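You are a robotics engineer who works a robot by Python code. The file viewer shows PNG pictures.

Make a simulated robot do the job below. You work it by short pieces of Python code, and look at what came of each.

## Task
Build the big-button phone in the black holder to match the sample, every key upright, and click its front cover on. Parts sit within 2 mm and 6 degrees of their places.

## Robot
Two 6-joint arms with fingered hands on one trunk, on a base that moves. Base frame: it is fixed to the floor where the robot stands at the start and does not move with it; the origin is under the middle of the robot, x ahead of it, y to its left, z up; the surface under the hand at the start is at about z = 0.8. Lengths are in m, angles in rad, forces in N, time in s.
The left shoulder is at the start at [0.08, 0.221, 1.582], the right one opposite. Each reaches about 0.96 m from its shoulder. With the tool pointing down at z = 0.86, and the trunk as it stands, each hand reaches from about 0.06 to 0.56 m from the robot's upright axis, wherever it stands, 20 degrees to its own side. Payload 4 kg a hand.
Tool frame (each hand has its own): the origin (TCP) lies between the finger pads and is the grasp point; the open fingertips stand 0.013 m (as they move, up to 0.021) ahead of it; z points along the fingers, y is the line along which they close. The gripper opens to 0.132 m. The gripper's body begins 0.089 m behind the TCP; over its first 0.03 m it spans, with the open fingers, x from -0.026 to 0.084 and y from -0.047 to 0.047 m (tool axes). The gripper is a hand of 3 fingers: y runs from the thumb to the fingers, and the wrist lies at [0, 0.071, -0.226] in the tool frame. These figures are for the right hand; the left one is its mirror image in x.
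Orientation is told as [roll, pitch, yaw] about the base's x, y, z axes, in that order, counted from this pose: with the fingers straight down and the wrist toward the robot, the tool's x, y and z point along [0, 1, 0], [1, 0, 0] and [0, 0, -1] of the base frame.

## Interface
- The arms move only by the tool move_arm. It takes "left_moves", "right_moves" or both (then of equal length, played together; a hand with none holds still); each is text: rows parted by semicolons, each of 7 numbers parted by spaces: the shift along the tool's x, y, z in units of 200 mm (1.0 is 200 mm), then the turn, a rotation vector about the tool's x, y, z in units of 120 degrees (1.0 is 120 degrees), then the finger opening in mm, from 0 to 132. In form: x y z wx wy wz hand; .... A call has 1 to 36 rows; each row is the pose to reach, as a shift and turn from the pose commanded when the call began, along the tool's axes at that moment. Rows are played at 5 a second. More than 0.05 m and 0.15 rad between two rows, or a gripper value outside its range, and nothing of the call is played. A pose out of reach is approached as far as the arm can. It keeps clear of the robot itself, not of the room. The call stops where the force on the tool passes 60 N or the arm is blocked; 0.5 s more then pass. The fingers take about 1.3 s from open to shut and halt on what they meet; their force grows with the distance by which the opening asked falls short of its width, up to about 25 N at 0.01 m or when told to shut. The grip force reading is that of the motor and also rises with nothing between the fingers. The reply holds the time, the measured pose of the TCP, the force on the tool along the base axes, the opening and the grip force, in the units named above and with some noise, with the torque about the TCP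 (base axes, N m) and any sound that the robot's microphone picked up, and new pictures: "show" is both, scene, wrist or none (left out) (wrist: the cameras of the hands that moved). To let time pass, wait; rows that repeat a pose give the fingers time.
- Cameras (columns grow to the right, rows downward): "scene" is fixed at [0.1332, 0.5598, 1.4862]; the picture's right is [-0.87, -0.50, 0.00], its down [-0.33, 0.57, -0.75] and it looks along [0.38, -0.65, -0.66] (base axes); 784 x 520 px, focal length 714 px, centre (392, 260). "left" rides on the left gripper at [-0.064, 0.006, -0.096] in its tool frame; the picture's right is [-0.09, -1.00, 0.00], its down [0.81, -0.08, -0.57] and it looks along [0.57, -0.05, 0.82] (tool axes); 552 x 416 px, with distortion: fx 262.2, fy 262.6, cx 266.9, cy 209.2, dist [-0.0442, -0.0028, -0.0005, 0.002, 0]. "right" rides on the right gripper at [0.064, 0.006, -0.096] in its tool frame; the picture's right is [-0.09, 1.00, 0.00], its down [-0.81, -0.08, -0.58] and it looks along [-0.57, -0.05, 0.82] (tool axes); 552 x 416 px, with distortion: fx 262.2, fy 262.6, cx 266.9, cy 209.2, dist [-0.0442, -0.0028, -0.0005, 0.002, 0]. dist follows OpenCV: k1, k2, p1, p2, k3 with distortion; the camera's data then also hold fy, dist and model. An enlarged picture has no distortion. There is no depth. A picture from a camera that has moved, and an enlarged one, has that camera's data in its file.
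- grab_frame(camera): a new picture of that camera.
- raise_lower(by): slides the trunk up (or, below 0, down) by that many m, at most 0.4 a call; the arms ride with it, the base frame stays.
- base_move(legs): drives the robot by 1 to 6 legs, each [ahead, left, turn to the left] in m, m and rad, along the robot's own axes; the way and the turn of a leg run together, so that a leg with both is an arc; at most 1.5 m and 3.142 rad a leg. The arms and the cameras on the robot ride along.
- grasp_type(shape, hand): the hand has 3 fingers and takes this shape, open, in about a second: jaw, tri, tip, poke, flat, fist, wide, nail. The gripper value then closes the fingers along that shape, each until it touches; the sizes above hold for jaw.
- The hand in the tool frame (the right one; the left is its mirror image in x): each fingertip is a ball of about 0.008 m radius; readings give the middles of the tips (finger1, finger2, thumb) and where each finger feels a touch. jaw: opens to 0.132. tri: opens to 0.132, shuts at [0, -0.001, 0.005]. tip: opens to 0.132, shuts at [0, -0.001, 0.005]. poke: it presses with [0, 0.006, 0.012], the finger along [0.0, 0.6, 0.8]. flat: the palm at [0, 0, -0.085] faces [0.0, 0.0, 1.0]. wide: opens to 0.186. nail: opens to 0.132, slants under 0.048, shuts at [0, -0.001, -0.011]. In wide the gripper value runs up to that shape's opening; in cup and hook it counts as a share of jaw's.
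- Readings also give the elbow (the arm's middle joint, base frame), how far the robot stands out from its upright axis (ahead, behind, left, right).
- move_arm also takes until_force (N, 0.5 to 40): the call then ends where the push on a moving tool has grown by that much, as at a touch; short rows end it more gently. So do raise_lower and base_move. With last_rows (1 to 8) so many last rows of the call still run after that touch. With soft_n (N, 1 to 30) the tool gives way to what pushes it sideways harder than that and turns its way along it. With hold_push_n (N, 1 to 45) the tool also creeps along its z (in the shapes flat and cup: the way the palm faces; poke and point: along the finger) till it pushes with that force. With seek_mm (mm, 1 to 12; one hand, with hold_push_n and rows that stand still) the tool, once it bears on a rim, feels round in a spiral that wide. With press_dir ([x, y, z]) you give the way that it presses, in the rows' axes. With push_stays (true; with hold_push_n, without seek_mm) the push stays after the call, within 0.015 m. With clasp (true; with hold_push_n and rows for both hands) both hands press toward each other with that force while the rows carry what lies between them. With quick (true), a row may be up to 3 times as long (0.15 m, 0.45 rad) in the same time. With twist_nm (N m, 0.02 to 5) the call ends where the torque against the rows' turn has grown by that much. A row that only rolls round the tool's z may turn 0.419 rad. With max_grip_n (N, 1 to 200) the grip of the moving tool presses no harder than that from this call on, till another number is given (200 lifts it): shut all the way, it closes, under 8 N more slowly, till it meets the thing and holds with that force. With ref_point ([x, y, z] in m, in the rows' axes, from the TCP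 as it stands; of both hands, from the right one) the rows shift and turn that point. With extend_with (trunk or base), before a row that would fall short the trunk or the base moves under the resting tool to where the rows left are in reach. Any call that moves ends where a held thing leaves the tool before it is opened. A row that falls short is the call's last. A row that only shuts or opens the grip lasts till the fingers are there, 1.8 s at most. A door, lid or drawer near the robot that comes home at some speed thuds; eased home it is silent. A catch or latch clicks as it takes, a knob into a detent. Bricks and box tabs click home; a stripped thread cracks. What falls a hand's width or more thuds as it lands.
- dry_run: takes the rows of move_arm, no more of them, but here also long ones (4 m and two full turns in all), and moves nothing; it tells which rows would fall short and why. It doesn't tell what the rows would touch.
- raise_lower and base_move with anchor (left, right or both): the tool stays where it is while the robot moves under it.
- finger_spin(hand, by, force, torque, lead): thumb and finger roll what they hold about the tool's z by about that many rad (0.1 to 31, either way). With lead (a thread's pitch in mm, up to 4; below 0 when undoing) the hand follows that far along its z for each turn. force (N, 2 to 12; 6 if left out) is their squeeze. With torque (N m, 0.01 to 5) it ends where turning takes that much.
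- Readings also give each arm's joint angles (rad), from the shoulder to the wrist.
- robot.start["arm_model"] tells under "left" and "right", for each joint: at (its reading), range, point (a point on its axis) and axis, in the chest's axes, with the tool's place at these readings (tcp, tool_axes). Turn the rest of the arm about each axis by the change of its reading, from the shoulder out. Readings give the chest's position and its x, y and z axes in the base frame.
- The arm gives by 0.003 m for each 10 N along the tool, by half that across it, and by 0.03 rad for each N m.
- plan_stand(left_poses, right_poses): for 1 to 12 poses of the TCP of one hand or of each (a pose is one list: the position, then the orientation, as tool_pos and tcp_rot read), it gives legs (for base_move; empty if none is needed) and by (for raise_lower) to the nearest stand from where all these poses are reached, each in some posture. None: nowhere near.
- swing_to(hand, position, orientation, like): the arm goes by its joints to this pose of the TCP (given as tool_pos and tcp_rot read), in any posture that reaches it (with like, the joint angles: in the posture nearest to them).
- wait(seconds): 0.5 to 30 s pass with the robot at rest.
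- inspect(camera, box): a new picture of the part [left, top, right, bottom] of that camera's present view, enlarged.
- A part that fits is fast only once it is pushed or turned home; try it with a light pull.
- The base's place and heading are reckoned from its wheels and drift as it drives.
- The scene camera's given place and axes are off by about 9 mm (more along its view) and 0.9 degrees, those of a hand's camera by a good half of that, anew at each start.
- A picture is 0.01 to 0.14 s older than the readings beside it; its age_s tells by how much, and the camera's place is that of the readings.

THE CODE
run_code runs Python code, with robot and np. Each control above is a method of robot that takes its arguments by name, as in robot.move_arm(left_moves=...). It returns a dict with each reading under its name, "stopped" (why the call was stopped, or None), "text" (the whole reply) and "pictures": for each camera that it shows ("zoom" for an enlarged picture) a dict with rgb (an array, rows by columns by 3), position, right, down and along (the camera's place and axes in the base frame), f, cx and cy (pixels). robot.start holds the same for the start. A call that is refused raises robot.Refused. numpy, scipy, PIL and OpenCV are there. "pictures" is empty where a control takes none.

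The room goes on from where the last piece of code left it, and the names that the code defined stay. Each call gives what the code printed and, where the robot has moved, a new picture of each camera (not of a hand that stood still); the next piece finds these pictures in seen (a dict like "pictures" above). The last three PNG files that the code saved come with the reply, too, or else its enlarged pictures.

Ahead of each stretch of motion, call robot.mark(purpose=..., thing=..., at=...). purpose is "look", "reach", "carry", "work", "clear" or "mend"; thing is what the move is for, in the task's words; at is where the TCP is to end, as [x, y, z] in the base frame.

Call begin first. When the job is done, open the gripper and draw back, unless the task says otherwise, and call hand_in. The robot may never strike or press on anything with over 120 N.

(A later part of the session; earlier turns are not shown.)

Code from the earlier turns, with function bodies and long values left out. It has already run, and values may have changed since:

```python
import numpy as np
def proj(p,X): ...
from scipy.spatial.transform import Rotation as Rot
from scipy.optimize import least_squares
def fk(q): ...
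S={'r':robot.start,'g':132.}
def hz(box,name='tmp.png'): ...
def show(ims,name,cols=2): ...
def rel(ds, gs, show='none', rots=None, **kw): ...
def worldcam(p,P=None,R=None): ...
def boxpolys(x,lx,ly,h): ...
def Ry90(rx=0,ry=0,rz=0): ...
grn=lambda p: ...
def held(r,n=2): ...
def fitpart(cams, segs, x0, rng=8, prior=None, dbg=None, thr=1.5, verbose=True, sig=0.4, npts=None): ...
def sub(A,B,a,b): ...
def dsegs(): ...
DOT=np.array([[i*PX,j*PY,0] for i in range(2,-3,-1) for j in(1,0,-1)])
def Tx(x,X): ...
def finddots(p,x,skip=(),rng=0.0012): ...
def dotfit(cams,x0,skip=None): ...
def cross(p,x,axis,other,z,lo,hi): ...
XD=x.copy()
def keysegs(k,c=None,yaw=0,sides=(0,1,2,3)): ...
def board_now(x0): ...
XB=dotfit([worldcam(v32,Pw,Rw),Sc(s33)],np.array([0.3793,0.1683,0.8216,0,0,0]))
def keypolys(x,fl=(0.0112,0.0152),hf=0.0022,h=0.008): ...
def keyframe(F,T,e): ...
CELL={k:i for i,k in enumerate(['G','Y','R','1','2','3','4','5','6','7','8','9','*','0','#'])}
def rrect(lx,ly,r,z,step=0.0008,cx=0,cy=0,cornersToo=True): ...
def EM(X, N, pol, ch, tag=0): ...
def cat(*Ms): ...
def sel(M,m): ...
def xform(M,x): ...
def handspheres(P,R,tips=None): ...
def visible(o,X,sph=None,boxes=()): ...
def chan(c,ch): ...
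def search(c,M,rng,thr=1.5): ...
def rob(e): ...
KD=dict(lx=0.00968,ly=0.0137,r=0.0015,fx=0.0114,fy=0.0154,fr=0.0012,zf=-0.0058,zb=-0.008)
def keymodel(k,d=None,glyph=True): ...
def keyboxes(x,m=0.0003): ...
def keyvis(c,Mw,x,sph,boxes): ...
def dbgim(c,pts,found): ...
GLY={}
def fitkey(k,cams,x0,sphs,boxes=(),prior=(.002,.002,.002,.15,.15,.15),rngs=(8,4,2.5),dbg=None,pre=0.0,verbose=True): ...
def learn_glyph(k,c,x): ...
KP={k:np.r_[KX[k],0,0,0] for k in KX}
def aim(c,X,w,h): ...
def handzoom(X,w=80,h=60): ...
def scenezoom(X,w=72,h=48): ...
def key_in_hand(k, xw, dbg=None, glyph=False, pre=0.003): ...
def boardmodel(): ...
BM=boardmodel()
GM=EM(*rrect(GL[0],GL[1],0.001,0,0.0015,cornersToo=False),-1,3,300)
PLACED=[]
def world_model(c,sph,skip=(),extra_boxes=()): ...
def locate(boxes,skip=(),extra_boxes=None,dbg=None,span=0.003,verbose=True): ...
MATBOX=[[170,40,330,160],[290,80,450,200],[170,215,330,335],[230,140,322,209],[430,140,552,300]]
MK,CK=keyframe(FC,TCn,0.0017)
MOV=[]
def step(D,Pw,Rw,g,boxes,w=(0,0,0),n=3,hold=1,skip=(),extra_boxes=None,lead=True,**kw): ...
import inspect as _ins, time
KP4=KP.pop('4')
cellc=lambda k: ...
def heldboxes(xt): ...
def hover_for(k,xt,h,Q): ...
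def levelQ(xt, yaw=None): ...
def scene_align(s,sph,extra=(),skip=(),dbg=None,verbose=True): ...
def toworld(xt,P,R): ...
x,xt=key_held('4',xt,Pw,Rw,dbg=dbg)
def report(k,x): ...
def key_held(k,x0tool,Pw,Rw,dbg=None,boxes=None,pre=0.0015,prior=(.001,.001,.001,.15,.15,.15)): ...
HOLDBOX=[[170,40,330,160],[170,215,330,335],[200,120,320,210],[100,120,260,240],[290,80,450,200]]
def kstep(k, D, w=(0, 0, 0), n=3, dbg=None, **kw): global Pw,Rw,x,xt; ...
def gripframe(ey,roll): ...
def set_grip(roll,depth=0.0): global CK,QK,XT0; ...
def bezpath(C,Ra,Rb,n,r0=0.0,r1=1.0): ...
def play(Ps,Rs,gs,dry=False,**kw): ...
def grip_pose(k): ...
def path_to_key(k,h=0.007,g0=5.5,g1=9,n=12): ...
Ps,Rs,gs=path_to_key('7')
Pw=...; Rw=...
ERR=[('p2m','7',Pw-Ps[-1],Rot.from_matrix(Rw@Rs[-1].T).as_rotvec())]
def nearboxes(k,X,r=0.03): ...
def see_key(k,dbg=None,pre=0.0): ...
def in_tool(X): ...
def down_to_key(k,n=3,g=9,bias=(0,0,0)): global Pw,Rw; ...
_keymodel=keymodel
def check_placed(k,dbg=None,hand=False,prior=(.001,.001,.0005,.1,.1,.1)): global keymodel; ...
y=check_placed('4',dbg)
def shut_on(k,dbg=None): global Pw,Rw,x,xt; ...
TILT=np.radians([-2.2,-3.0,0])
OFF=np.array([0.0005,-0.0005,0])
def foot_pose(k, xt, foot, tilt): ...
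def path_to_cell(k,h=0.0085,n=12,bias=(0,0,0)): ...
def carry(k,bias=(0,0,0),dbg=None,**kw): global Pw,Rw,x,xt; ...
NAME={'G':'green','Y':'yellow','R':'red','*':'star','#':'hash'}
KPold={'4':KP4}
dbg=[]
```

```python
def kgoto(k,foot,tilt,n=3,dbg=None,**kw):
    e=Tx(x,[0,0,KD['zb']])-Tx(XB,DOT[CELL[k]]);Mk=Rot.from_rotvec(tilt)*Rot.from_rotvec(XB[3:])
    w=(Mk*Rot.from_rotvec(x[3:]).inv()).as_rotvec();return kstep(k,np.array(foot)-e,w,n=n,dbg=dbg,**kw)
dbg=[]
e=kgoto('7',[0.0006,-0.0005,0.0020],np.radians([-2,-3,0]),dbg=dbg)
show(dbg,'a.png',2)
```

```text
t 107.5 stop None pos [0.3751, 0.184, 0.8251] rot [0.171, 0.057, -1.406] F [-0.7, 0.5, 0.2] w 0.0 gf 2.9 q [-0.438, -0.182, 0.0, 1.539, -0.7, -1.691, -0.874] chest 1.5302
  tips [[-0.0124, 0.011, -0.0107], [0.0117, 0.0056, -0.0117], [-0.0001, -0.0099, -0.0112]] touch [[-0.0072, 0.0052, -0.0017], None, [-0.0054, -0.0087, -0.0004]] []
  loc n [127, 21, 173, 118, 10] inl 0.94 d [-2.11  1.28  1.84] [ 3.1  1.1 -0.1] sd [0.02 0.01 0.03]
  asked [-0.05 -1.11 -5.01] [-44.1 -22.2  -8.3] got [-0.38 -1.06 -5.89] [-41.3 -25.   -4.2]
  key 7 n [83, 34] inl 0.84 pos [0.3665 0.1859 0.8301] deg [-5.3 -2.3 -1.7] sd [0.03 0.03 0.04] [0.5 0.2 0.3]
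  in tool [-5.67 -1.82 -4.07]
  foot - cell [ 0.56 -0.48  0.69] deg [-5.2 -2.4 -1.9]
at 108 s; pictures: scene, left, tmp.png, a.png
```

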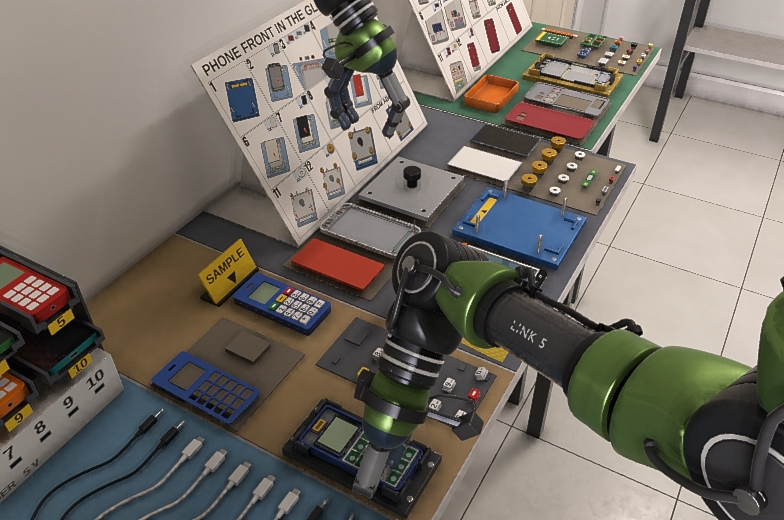

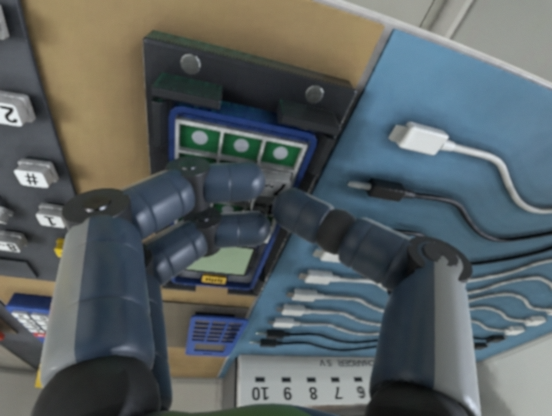

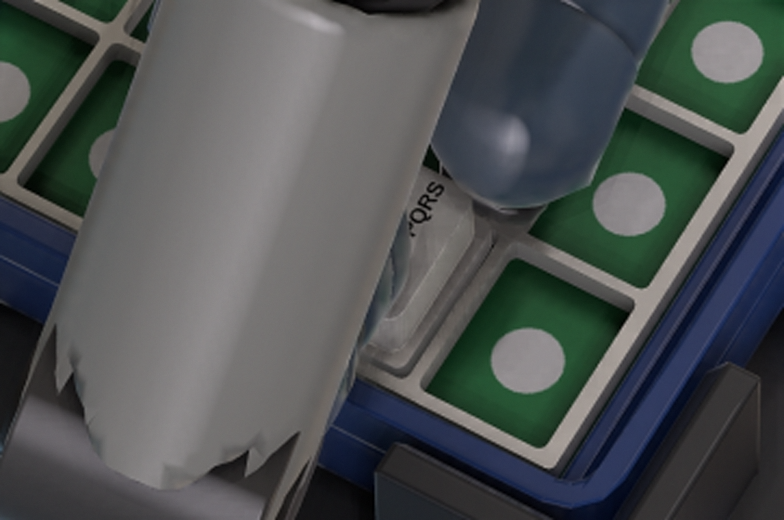

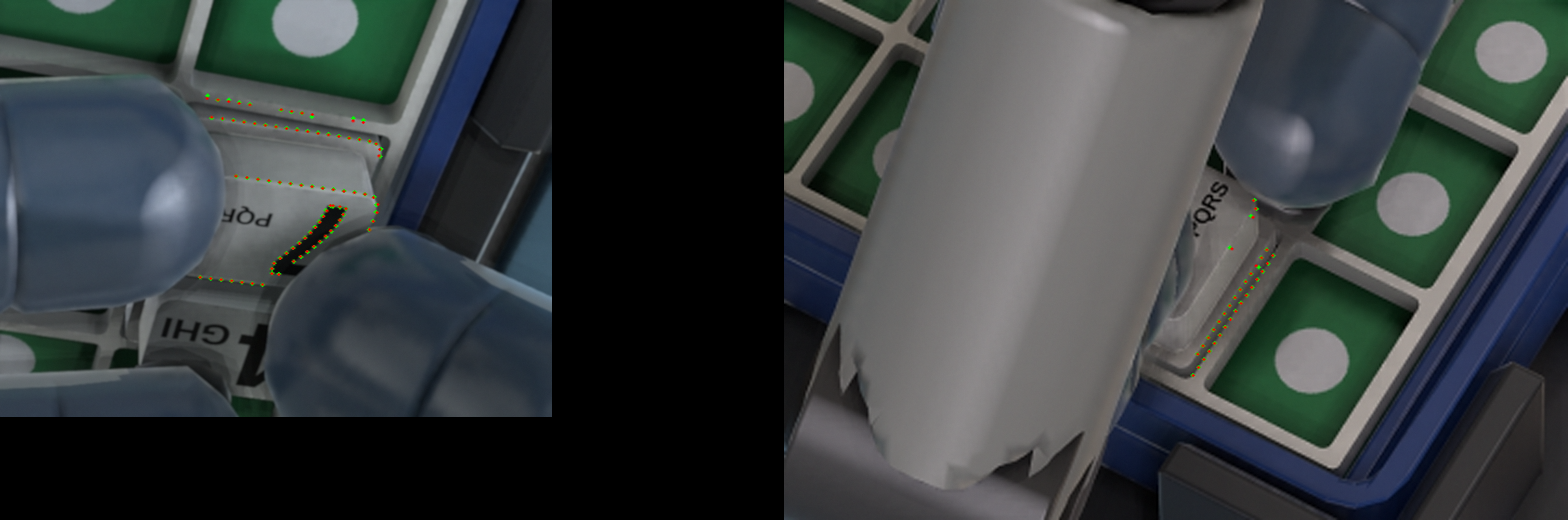

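```python
_keyvis=keyvis
def keyvis(c,Mw,x,sph,boxes):
    ok=_keyvis(c,Mw,x,sph,boxes)
    if abs(x[1]-XB[1])<0.03 and abs(x[0]-XB[0])<0.04:ok&=Mw['X'][:,2]>XB[2]+np.where(Mw['tag']==3,0.0028,0.0032)
    return ok
def release_and_go(k,k2,bias=(-0.002,0.0015,0),dbg=None,n=12,h=0.007,g0=5.5):
    global Pw,Rw
    Pg,Q=grip_pose(k2);Ph=Pg+[0,0,h]+bias;dy=Ph[1]-Pw[1]
    C=[Pw,Pw+[0,0,0.022],Pw+[0,-0.005,0.026],np.r_[Ph[:2]-[0,0.1*dy],0.85],Ph+[0,0,0.016],Ph]
    Ps,Rs=bezpath(C,Rw,Q,n,0.2,0.85);gs=[g0 if i<3 else 9 for i in range(n)];Ps+=[Ph];Rs+=[Q];gs+=[9]
    if not play(Ps,Rs,gs,dry=True):return False
    robot.mark(purpose='clear',thing='key '+NAME.get(k,k),at=[float(v) for v in Pw]);play([Pw],[Rw],[g0])
    robot.mark(purpose='reach',thing='key '+NAME.get(k2,k2),at=[float(v) for v in Pg]);play(Ps,Rs,gs)
    KP[k]=np.r_[cellc(k),XB[3:]];PLACED.append(k)
    Pw,Rw=locate(MATBOX)
    ERR.append(('p2m',k2,Pw-Ps[-1],Rot.from_matrix(Rw@Rs[-1].T).as_rotvec()));print('  err',(ERR[-1][2]*1e3).round(2),(ERR[-1][3]*1e3).round(1))
    y=check_placed(k,dbg);KP[k]=np.r_[y[:2],cellc(k)[2],XB[3:5],y[5]]
    KP[k2]=see_key(k2,dbg);return True
dbg=[]
release_and_go('7','5',dbg=dbg)
dbg.append(scenezoom(np.array([0.465,-0.06,0.87]),180,120)['rgb'])
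show(dbg,'a.png',2)
```

```text
every row is in reach
t 108.6 stop None pos [0.375, 0.1839, 0.8252] rot [0.171, 0.057, -1.406] F [0.5, 0.7, -0.1] w 0.0063 gf 0.1 q [-0.438, -0.183, 0.0, 1.539, -0.7, -1.691, -0.874] chest 1.5302
t 111.5 stop None pos [0.436, -0.0065, 0.818] rot [0.119, 0.139, -1.427] F [0.4, 0.0, -0.6] w 0.0078 gf 0.2 q [-0.771, 0.372, 0.0, 0.819, -0.574, -1.819, -0.579] chest 1.53
  loc n [346, 29, 87, 300] inl 0.83 d [-0.9  -0.82  1.52] [ 0.4 -5.9 -3.7] sd [0.02 0.02 0.03]
  err [ 0.16 -2.3   1.86] [-2.1 -8.8 -4.9]
  placed 7 inl 0.80 top - seat [ 0.33 -0.31  0.02] deg [0.  0.3 0. ]
  key 5 n [88, 91] inl 0.74 pos [ 0.4301 -0.0057  0.8147] deg [-0.1 -1.4 -0.2] sd [0.02 0.01 0.02] [0.2 0.1 0.2]
  glyph pts 61
at 111 s; pictures: scene, left, tmp.png, a.png
```

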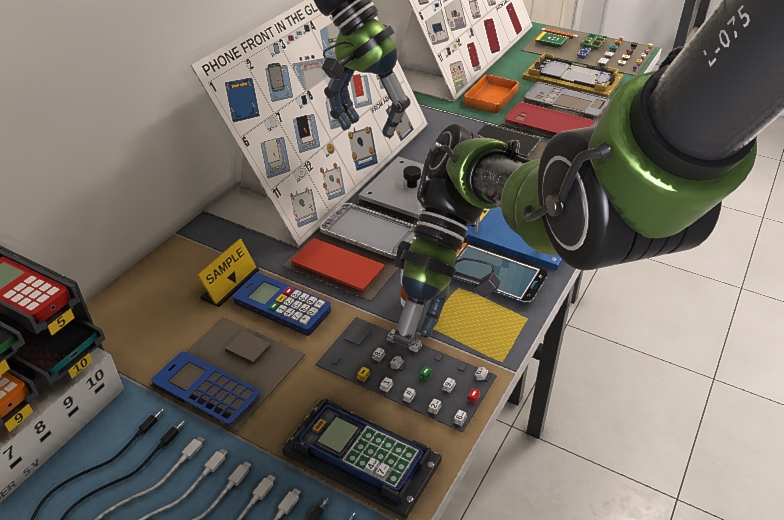

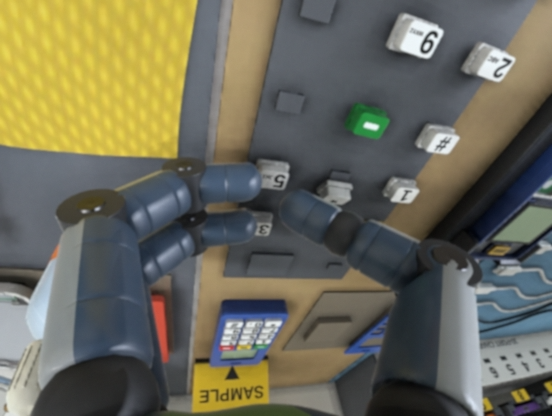

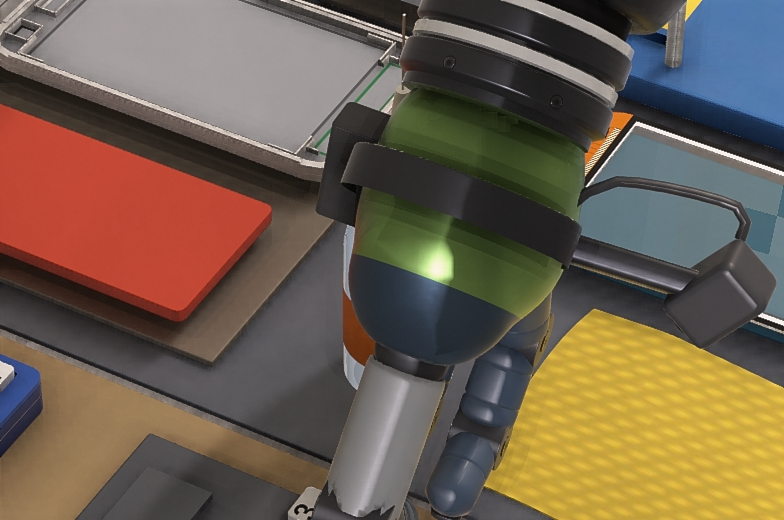

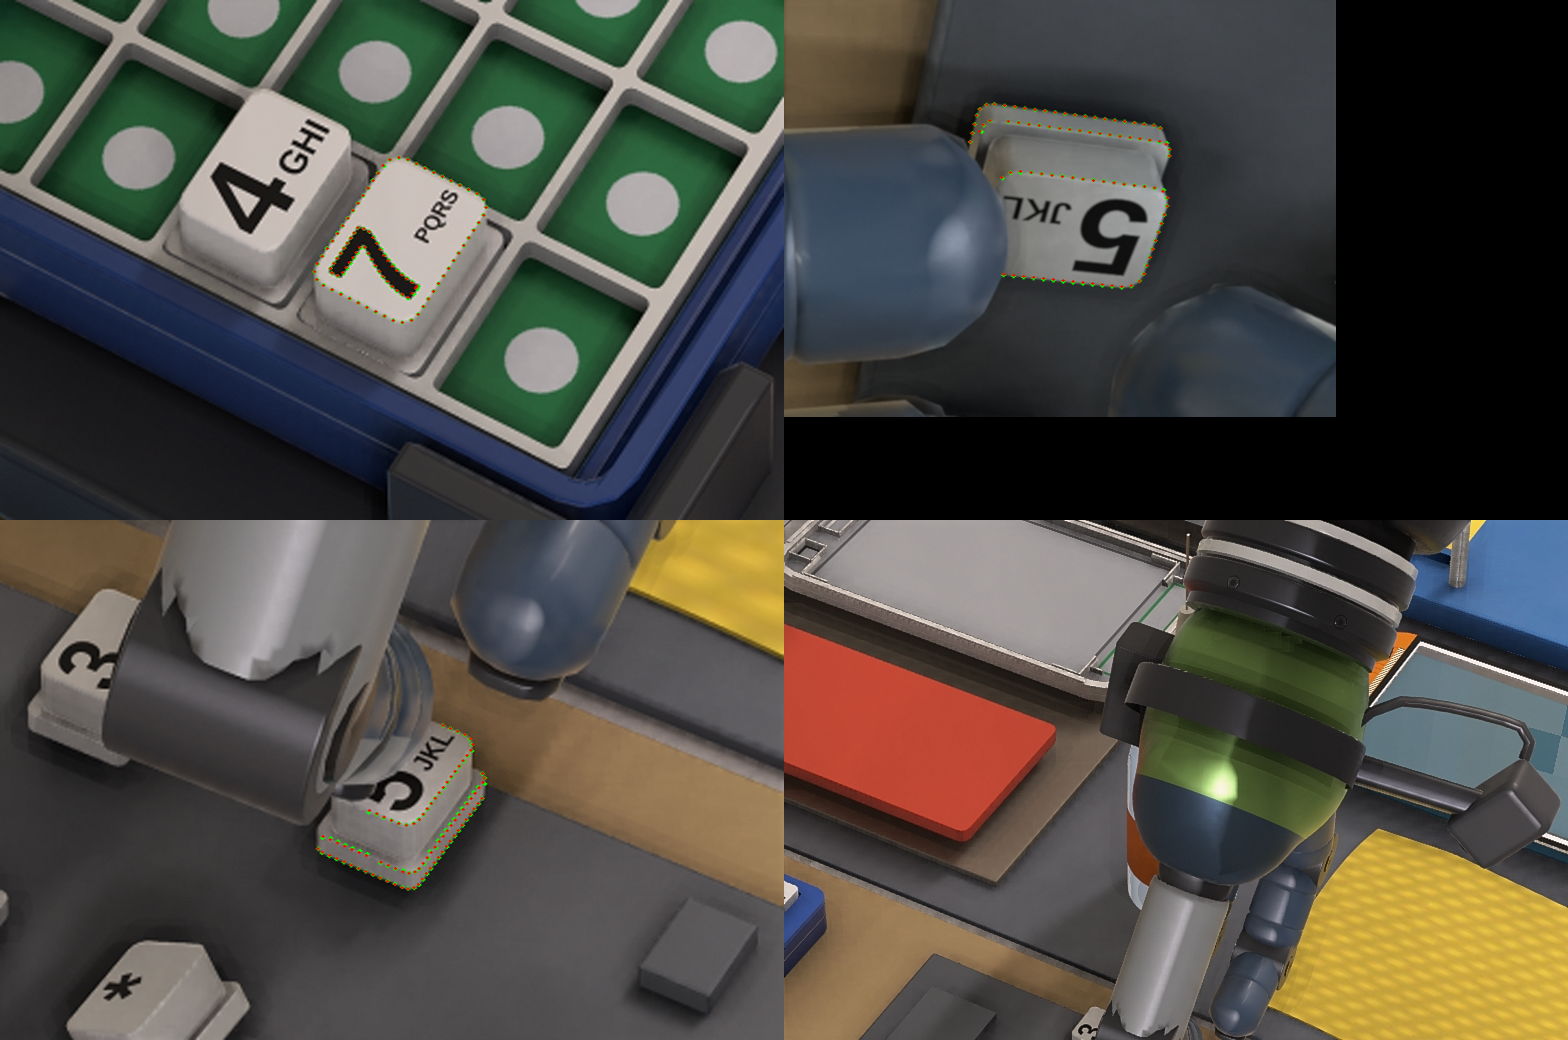

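```python
def jac(q):
    P0,R0_=fk(q)[:2];J=[]
    for j in(0,1,3,4,5,6):
        qq=np.array(q,float);qq[j]+=1e-5;P1,R1=fk(qq)[:2];J.append(np.r_[P1-P0,Rot.from_matrix(R1@R0_.T).as_rotvec()]/1e-5)
    return np.array(J).T
np.set_printoptions(linewidth=200,suppress=True)
for m in MOV:
    J=jac((m['q0']+m['q1'])/2);a=np.linalg.solve(J,np.r_[m['D'],m['w']]);g=np.linalg.solve(J,np.r_[m['P1']-m['P0'],Rot.from_matrix(m['R1']@m['R0'].T).as_rotvec()])
    print(m['i'],'ask',(a*1e3).round(1),'vis-ask',((g-a)*1e3).round(1),'enc-ask',(((m['q1']-m['q0'])[[0,1,3,4,5,6]]-a)*1e3).round(1))
```

```text
41 ask [  1.4  14.9 -45.4   4.4  27.8  13.6] vis-ask [ 0.5  0.9 -1.   0.5  1.4  0.1] enc-ask [ 0.6  2.1 -1.6  0.6  2.2  0.4]
45 ask [-12.4  -6.4 -16.3  -3.2  21.2  41.6] vis-ask [-0.2  2.7 -6.2 -1.2  2.2  1.7] enc-ask [ 0.4  3.4 -6.7 -1.8  1.8  0.4]
46 ask [-1.2  1.6 -1.3  4.9 -9.   9.5] vis-ask [ 0.1 -2.3  3.7 -1.1  1.4 -3.7] enc-ask [-0.8 -1.6  3.3 -1.9 -0.  -2.5]
47 ask [-0.9  2.2 -7.8  1.2  3.5  4.5] vis-ask [-1.4  1.   1.2  0.8 -5.7  1.3] enc-ask [-2.1 -1.2  2.8  0.8 -3.5 -0.5]
48 ask [ 2.3  0.6 -0.7 -0.9  1.6 -1.7] vis-ask [ 1.  -0.6 -2.2  0.5  5.5  1. ] enc-ask [ 2.7  1.4 -4.3  0.9  4.4  1.7]
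51 ask [ -1.7  -2.6 -16.7   2.3  19.2  10.6] vis-ask [ 1.1 -2.7  7.2  0.3 -6.9 -1.9] enc-ask [-0.3 -3.4  7.7  1.7 -6.2 -2.6]
52 ask [-0.7  0.7 -3.9 -0.8  6.   0.8] vis-ask [ -0.7   5.3 -10.4   2.7   0.5   4.5] enc-ask [  0.7   5.3 -10.1   0.8   1.    5.2]
55 ask [ 17.8 -21.7  15.7  25.   54.9   5.6] vis-ask [-2.8  0.5 -4.1 -0.9 -1.2  9.1] enc-ask [-1.8  0.7 -3.7  1.   1.1  5.4]
at 111 s; pictures: none, as the robot has not moved
```

```python
def level(k):KP[k]=np.r_[KP[k][:2],0.8147,0,0,KP[k][5]]
def good(e):return abs(e[0])<0.0012 and abs(e[1])<0.0013 and -0.0007<e[2]<0.0006
def pick(k,dbg=None,bias=(-0.0004,-0.002,-0.0005),**kw):
    Pg,Q=grip_pose(k);d=Pg-Pw
    b=np.array([0,-np.clip(d[1]*0.5,0,0.0007),0])   # a reversal in y overshoots
    e=down_to_key(k,bias=b)
    if not good(e):
        e=down_to_key(k,n=1,bias=0.3*e)
        if not good(e):return False
    if not shut_on(k,dbg):return False
    return carry(k,bias=bias,dbg=dbg,**kw)
dbg=[];level('5');print(pick('5',dbg))
show(dbg,'a.png',2)
```

```text
t 112.7 stop None pos [0.4378, -0.0054, 0.8085] rot [0.108, 0.146, -1.423] F [0.4, 0.1, 0.9] w 0.0078 gf 0.0 q [-0.764, 0.415, 0.0, 0.716, -0.562, -1.777, -0.553] chest 1.53
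  tips [[-0.0123, 0.0126, -0.0104], [0.0123, 0.0122, -0.0109], [0.0005, -0.0127, -0.0125]] touch None []
  loc n [265, 84, 124, 305] inl 0.75 d [-1.34 -1.36  0.77] [-2.3 -3.  -2.2] sd [0.02 0.02 0.03]
  asked [ 1.71  0.4  -8.86] [2.1 8.8 1.9] got [  1.36   0.56 -10.26] [ 2.7 14.6  7.1]
  hand - grip pose [-0.35 -0.23 -1.4 ] [0.  0.3 0.3]
t 113.3 stop None pos [0.4381, -0.0056, 0.8099] rot [0.116, 0.138, -1.429] F [0.2, -0.4, 0.4] w 0.0078 gf 0.1 q [-0.766, 0.396, 0.0, 0.749, -0.571, -1.78, -0.559] chest 1.53
  tips [[-0.0123, 0.0126, -0.0104], [0.0123, 0.0122, -0.0109], [0.0005, -0.0127, -0.0125]] touch None []
  loc n [285, 74, 127, 291] inl 0.72 d [-1.51 -0.17  0.17] [ 1.8 -8.2 -3.9] sd [0.02 0.02 0.03]
  asked [0.24 0.16 0.98] [-0.6 -5.8 -5.2] got [0.13 0.99 0.81] [ -2.6 -14.2  -8.8]
  hand - grip pose [-0.22  0.76 -0.59] [-0.1 -0.5 -0.2]
t 114.1 stop None pos [0.4383, -0.0058, 0.8101] rot [0.116, 0.14, -1.429] F [-0.7, 0.3, 0.7] w 0.0022 gf 3.0 q [-0.766, 0.396, 0.0, 0.749, -0.571, -1.78, -0.559] chest 1.53
  tips [[-0.0115, 0.0099, -0.0098], [0.0116, 0.007, -0.0112], [0.0003, -0.0115, -0.0119]] touch [[-0.0066, 0.0053, -0.0028], None, [-0.0047, -0.0092, -0.0017]] []
  loc n [288, 39, 291] inl 0.79 d [-1.64 -0.48  0.55] [-0.1 -6.2 -3.8] sd [0.02 0.03 0.05]
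  key 5 n [98, 79] inl 0.68 pos [ 0.4303 -0.0051  0.8148] deg [ 2.2 -1.4  0.2] sd [0.02 0.01 0.02] [0.3 0.1 0.2]
  in tool [-5.6  -2.6  -4.59]
  held True ok True
every row is in reach
t 116.9 stop None pos [0.3854, 0.1657, 0.8337] rot [0.126, 0.064, -1.429] F [0.5, -1.1, 0.4] w 0.0017 gf 2.8 q [-0.464, -0.122, 0.0, 1.508, -0.684, -1.745, -0.918] chest 1.5285
  held True [[-0.0068, 0.0047, -0.0033], None, [-0.0047, -0.0089, -0.0018]]
  loc n [237, 36, 309, 77, 253] inl 0.91 d [-0.22 -0.12  0.65] [ 0.7  0.4 -1.9] sd [0.01 0.01 0.03]
  err [-0.32  0.66  0.84] [ 5.7 12.   2.1]
  key 5 n [101, 56] inl 0.70 pos [0.3793 0.1669 0.8376] deg [-4.  -2.5 -0.5] sd [0.02 0.02 0.04] [0.3 0.1 0.2]
  in tool [-5.21 -2.34 -3.83]
  foot - cell [ 0.27 -2.24  8.21] deg [-3.9 -2.6 -0.7]
True
at 117 s; pictures: scene, left, tmp.png, a.png
```

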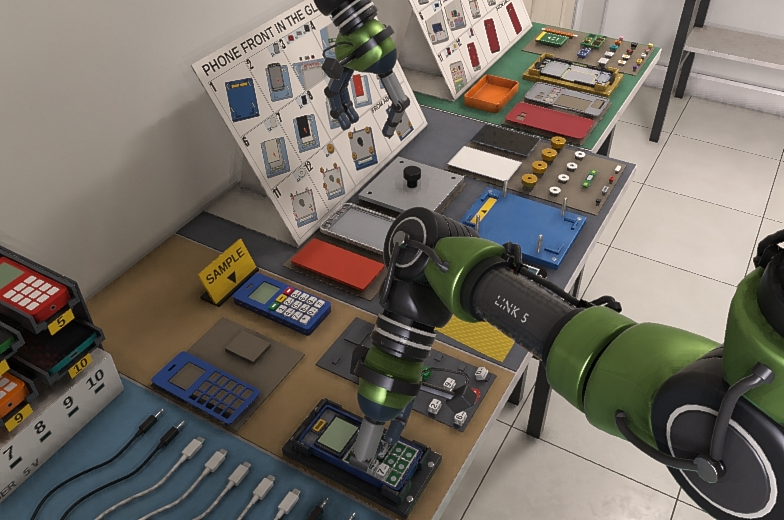

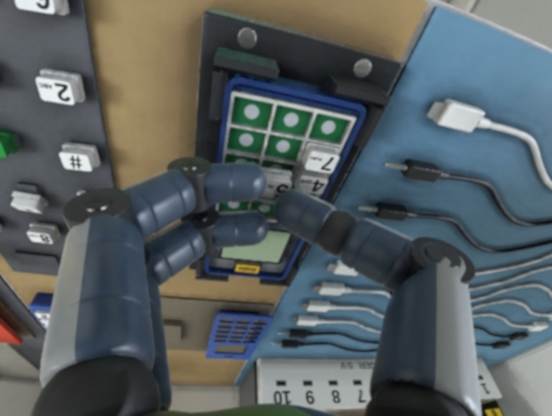

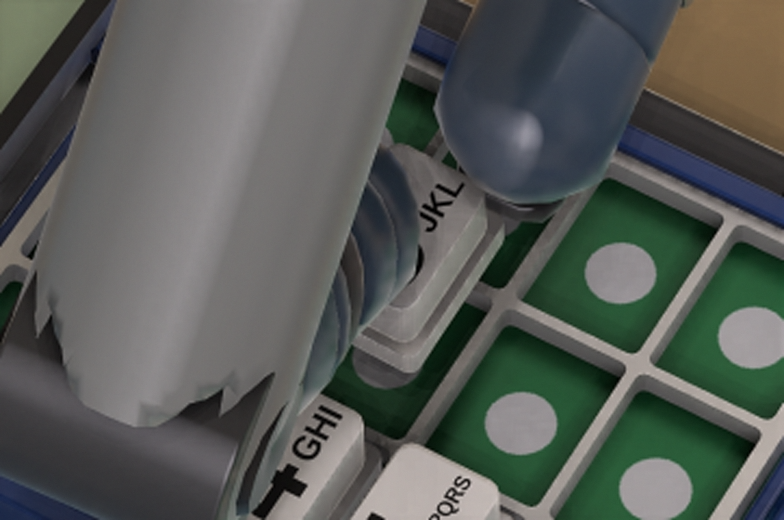

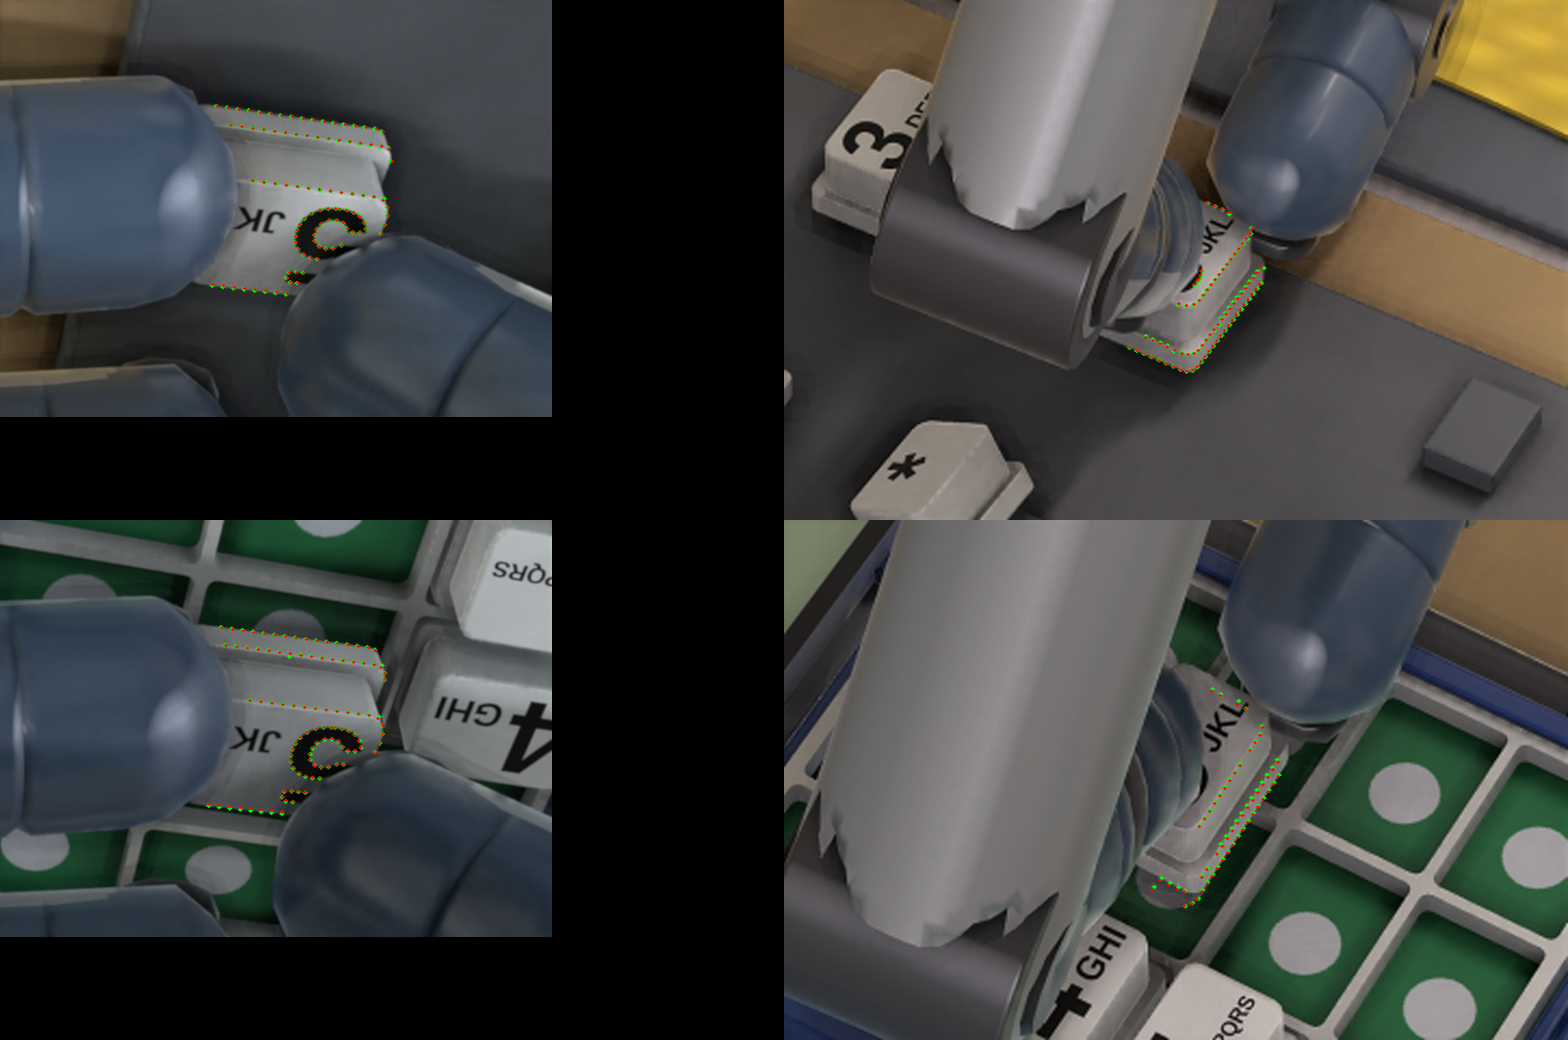

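```python
def keyscore(k,cams,sphs,x,boxes):
    Mw=xform(keymodel(k),x);out=[]
    for c,sph in zip(cams,sphs):
        M=sel(Mw,keyvis(c,Mw,x,sph,boxes))
        if len(M['X'])==0:out.append(0);continue
        U,n,ok,g=search(c,M,3);d=np.abs(((proj(c,M['X'])-U)*n).sum(1))
        out.append(np.mean(np.where(ok,np.sqrt(np.clip(g,0,12))*np.exp(-0.5*(d/1.3)**2),0)))
    return np.array(out)
def key_held(k,x0tool,Pw,Rw,dbg=None,boxes=None,pre=0.0015,prior=(.001,.001,.001,.1,.15,.1),verbose=False):
    x0=toworld(x0tool,Pw,Rw)
    if boxes is None:boxes=nearboxes(k,x0)
    c=worldcam(hz([228,150,320,219]),Pw,Rw);sp=handspheres(Pw,Rw);s=scenezoom(x0[:3]-[0,0,.004],60,40)
    x1=fitkey(k,[c],x0,sp[:1],boxes,prior=(.0004,.0004,.0004)+tuple(prior[3:]),pre=pre,verbose=False)
    ray_=x1[:3]-c['position'];ray_/=np.linalg.norm(ray_);t0=(x0[:3]-x1[:3])@Rw[:,2]/(ray_@Rw[:,2]);res=[]
    for t in np.arange(-0.0012,0.00121,0.0004):
        y=x1.copy();y[:3]+=ray_*(t0+t);y=fitkey(k,[c,s],y,sp,boxes,prior=prior,rngs=(3.5,2.5,2.5),verbose=False)
        sc_=keyscore(k,[c,s],sp,y,boxes);zt=(Rw.T@(y[:3]-Pw))[2];res.append((sc_.sum()-0.1*((zt+0.0044)/0.0006)**2,y))
        if verbose:print('   ',round(t*1e3,1),sc_.round(2),(Rw.T@(y[:3]-Pw)*1e3).round(2),np.degrees(y[3:]).round(1))
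    y=max(res,key=lambda a:a[0])[1];x=fitkey(k,[c,s],y,sp,boxes,prior=prior,rngs=(2.5,),dbg=dbg)
    xt=np.r_[Rw.T@(x[:3]-Pw),Rot.from_matrix(Rw.T@Rot.from_rotvec(x[3:]).as_matrix()).as_rotvec()];print('  in tool',(xt[:3]*1e3).round(2))
    return x,xt
dbg=[];t0=time.time()
x,xt=key_held('5',np.r_[CK,xt[3:]],Pw,Rw,dbg=dbg,verbose=True);report('5',x);print(time.time()-t0)
show(dbg,'a.png',2)
```

```text
-1.2 [2.82 0.95] [-6.32 -2.15 -5.83] [-4.7 -2.9 -1.1]
    -0.8 [2.88 0.51] [-5.78 -2.24 -4.87] [-4.7 -2.8 -1.1]
    -0.4 [2.88 0.55] [-5.77 -2.25 -4.83] [-4.7 -2.8 -1.1]
    0.0 [2.64 1.53] [-5.21 -2.34 -3.82] [-4.  -2.5 -0.6]
    0.4 [2.64 1.55] [-5.21 -2.35 -3.82] [-3.9 -2.5 -0.6]
    0.8 [2.62 1.61] [-5.14 -2.38 -3.68] [-3.8 -2.3 -0.6]
    1.2 [2.43 1.94] [-4.78 -2.43 -3.04] [-4.  -1.5 -0.7]
  key 5 n [101, 55] inl 0.69 pos [0.3793 0.1669 0.8375] deg [-3.9 -2.4 -0.6] sd [0.02 0.02 0.04] [0.3 0.1 0.2]
  in tool [-5.16 -2.36 -3.73]
  foot - cell [ 0.31 -2.2   8.11] deg [-3.8 -2.5 -0.8]
3.1766955852508545
at 117 s; pictures: tmp.png, a.png
```

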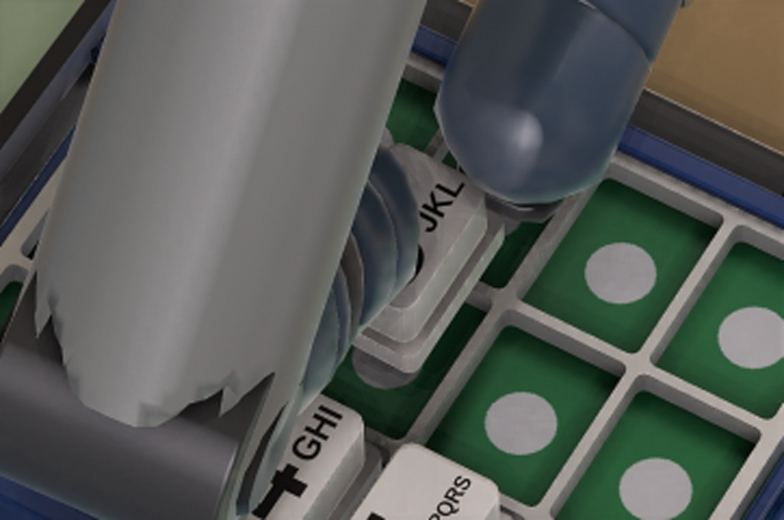

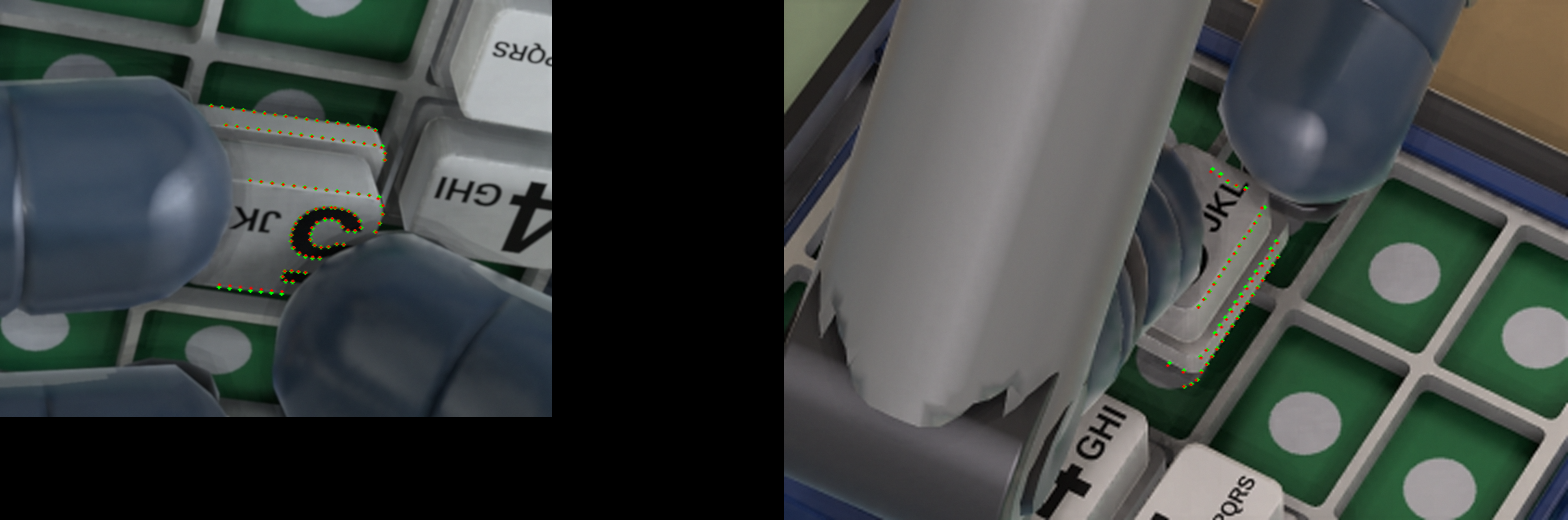

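```python
dbg=[]
P2,R2=locate(HOLDBOX,extra_boxes=heldboxes(xt),dbg=dbg);print((P2-Pw)*1e3)
s=scenezoom(x[:3]-[0,0,.004],90,60);sp=handspheres(Pw,Rw);d2=[]
s2=scene_align(s,sp[1],keyboxes(x,0.002),dbg=d2)
s=scenezoom(x[:3]-[0,0,.004],45,30);M=xform(keymodel('5'),toworld(np.r_[CK,xt[3:]],Pw,Rw));M=sel(M,M['tag']<4)
d2.append(dbgim(s,proj(s,M['X']),[]))
show([dbg[0],dbg[2]]+d2,'a.png',2)
print(GLY['5']['X'].min(0),GLY['5']['X'].max(0))
```

```text
loc n [236, 36, 309, 77, 254] inl 0.90 d [-0.22 -0.12  0.65] [ 0.7  0.4 -2. ] sd [0.01 0.01 0.03]
[-0.0008 -0.0007  0.0017]
  scene shift px [ 1.22 -3.61] n 322 inl 0.87
[-0.0034  0.0005  0.    ] [0.0037 0.0056 0.    ]
at 117 s; pictures: tmp.png, a.png
```

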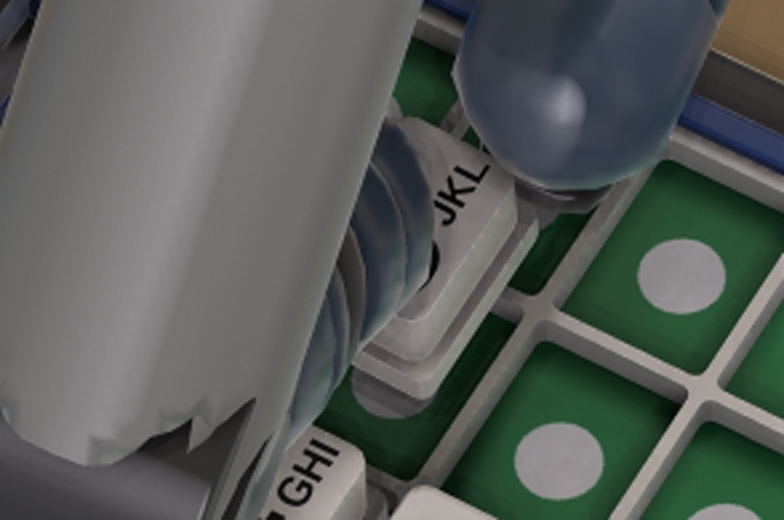

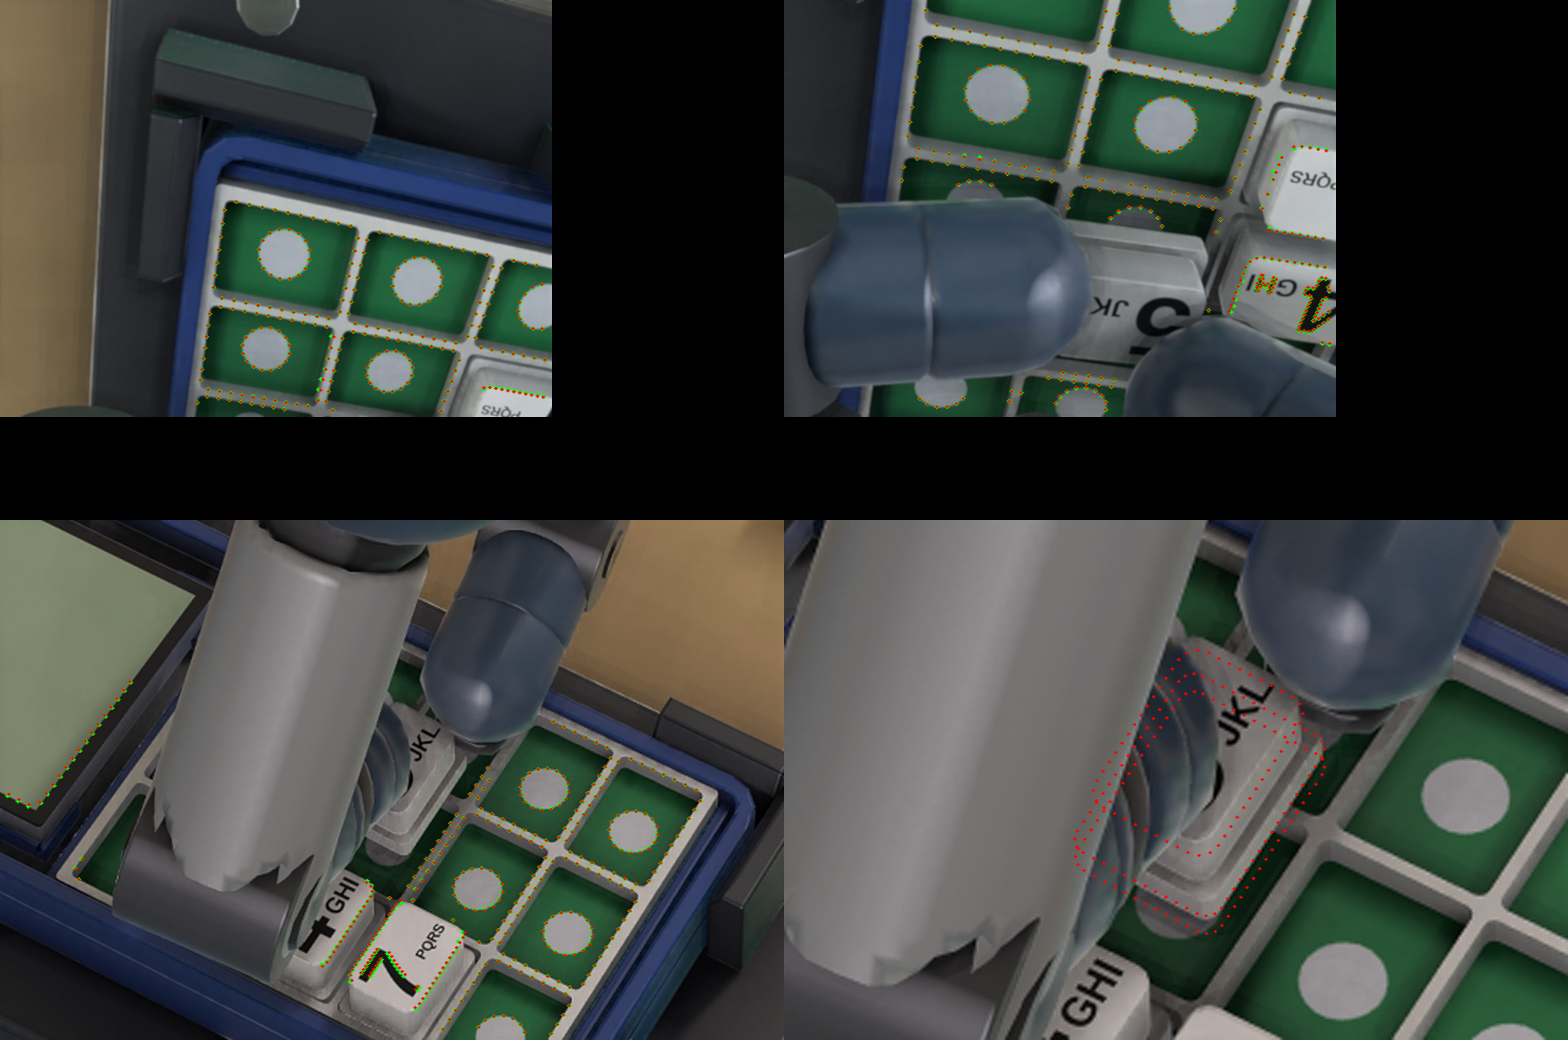

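```python
def fitflat(c,M0,X0,sph,boxes,mask=None,dbg=None,prior=(.001,.001,.02)):
    X=X0.copy();idx=[0,1,5]
    for ch in np.unique(M0['ch']):chan(c,ch)
    for rg in(8,4,2.5):
        Mw=xform(M0,X);m=visible(c['position'],Mw['X'],sph,boxes)
        if mask is not None:m&=mask(Mw,X)
        m=np.flatnonzero(m)
        if len(m)<25:return X0,0,0
        U,n,ok,g=search(c,sel(Mw,m),rg);m=m[ok];U=U[ok];n=n[ok]
        def full(y):z=X.copy();z[idx]=y;return z
        o=least_squares(lambda y:np.r_[rob(((proj(c,Tx(full(y),M0['X'][m]))-U)*n).sum(1)/0.7),(y-X0[idx])/np.array(prior)],X[idx],x_scale=[1e-3,1e-3,.02]);X=full(o.x)
    if dbg is not None:dbg.append(dbgim(c,proj(c,Tx(X,M0['X'][m])),U))
    return X,len(m),(np.abs(o.fun[:-3])<1.1).mean()
def track_board(extra=(),dbg=None,disp=True):
    global XB,XD
    s=scenezoom(XB[:3]+[0.004,0,0],120,80);sph=handspheres(Pw,Rw)[1];allb=[b for k in PLACED for b in keyboxes(KP[k],0.0008)]+list(extra)
    def mask(Mw,X):
        m=~np.isin(Mw['tag']%100,[CELL[k] for k in PLACED]);D=s['position']-Mw['X'];D/=np.linalg.norm(D,axis=1)[:,None]
        r_=(Mw['X']+D*(0.0025/D[:,2:]))-Tx(X,DOT[Mw['tag']%100]);return m&((Mw['tag']>=200)|((np.abs(r_[:,0])<0.0056)&(np.abs(r_[:,1])<0.0076)))
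    X,n,q=fitflat(s,BM,XB,sph,allb,mask,dbg);print('  board moved',((X-XB)[[0,1,5]]*1e3).round(2),'n',n,'inl %.2f'%q)
    if q>0.7:
        for k in PLACED:KP[k][:2]+=(Tx(X,DOT[CELL[k]])-Tx(XB,DOT[CELL[k]]))[:2]
        XB=X
    if disp:
        s=scenezoom(XD[:3],120,80);X,n,q=fitflat(s,GM,XD,sph,allb,None,dbg);print('  display moved',((X-XD)[[0,1,5]]*1e3).round(2),'n',n,'inl %.2f'%q)
        if q>0.7 and n>60:XD=X
XB0=XB.copy();XD0=XD.copy();k7=KP['7'].copy()
dbg=[];track_board(keyboxes(x,0.002),dbg);KP['7']=k7
Pw,Rw=locate(HOLDBOX,extra_boxes=heldboxes(xt))
x,xt=key_held('5',np.r_[CK,xt[3:]],Pw,Rw,dbg=dbg,verbose=True);report('5',x)
show(dbg,'a.png',2)
```

```text
board moved [ 0.2  -0.55 -0.14] n 250 inl 1.00
  display moved [ 0.08 -0.17  3.29] n 75 inl 1.00
  loc n [236, 58, 315, 78, 298] inl 0.90 d [-0.03 -0.65  0.63] [-2.3  0.7 -2.5] sd [0.01 0.01 0.02]
    -1.2 [2.89 1.51] [-5.75 -2.22 -4.83] [-4.4 -2.8 -0.7]
    -0.8 [2.87 1.58] [-5.72 -2.23 -4.78] [-4.5 -2.9 -0.7]
    -0.4 [2.87 1.58] [-5.72 -2.23 -4.78] [-4.6 -2.9 -0.8]
    0.0 [2.8  1.69] [-5.46 -2.31 -4.27] [-4.2 -2.5 -0.7]
    0.4 [2.79 1.68] [-5.45 -2.32 -4.25] [-4.3 -2.5 -0.8]
    0.8 [2.59 1.85] [-5.08 -2.38 -3.57] [-4.5 -1.8 -1. ]
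    1.2 [2.59 1.85] [-5.08 -2.38 -3.58] [-4.5 -1.8 -1. ]
  key 5 n [101, 58] inl 0.76 pos [0.3792 0.1663 0.838 ] deg [-4.2 -2.5 -0.7] sd [0.02 0.02 0.03] [0.3 0.1 0.2]
  in tool [-5.46 -2.32 -4.26]
  foot - cell [-0.01 -2.32  8.58] deg [-4.1 -2.6 -0.9]
at 117 s; pictures: tmp.png, a.png
```

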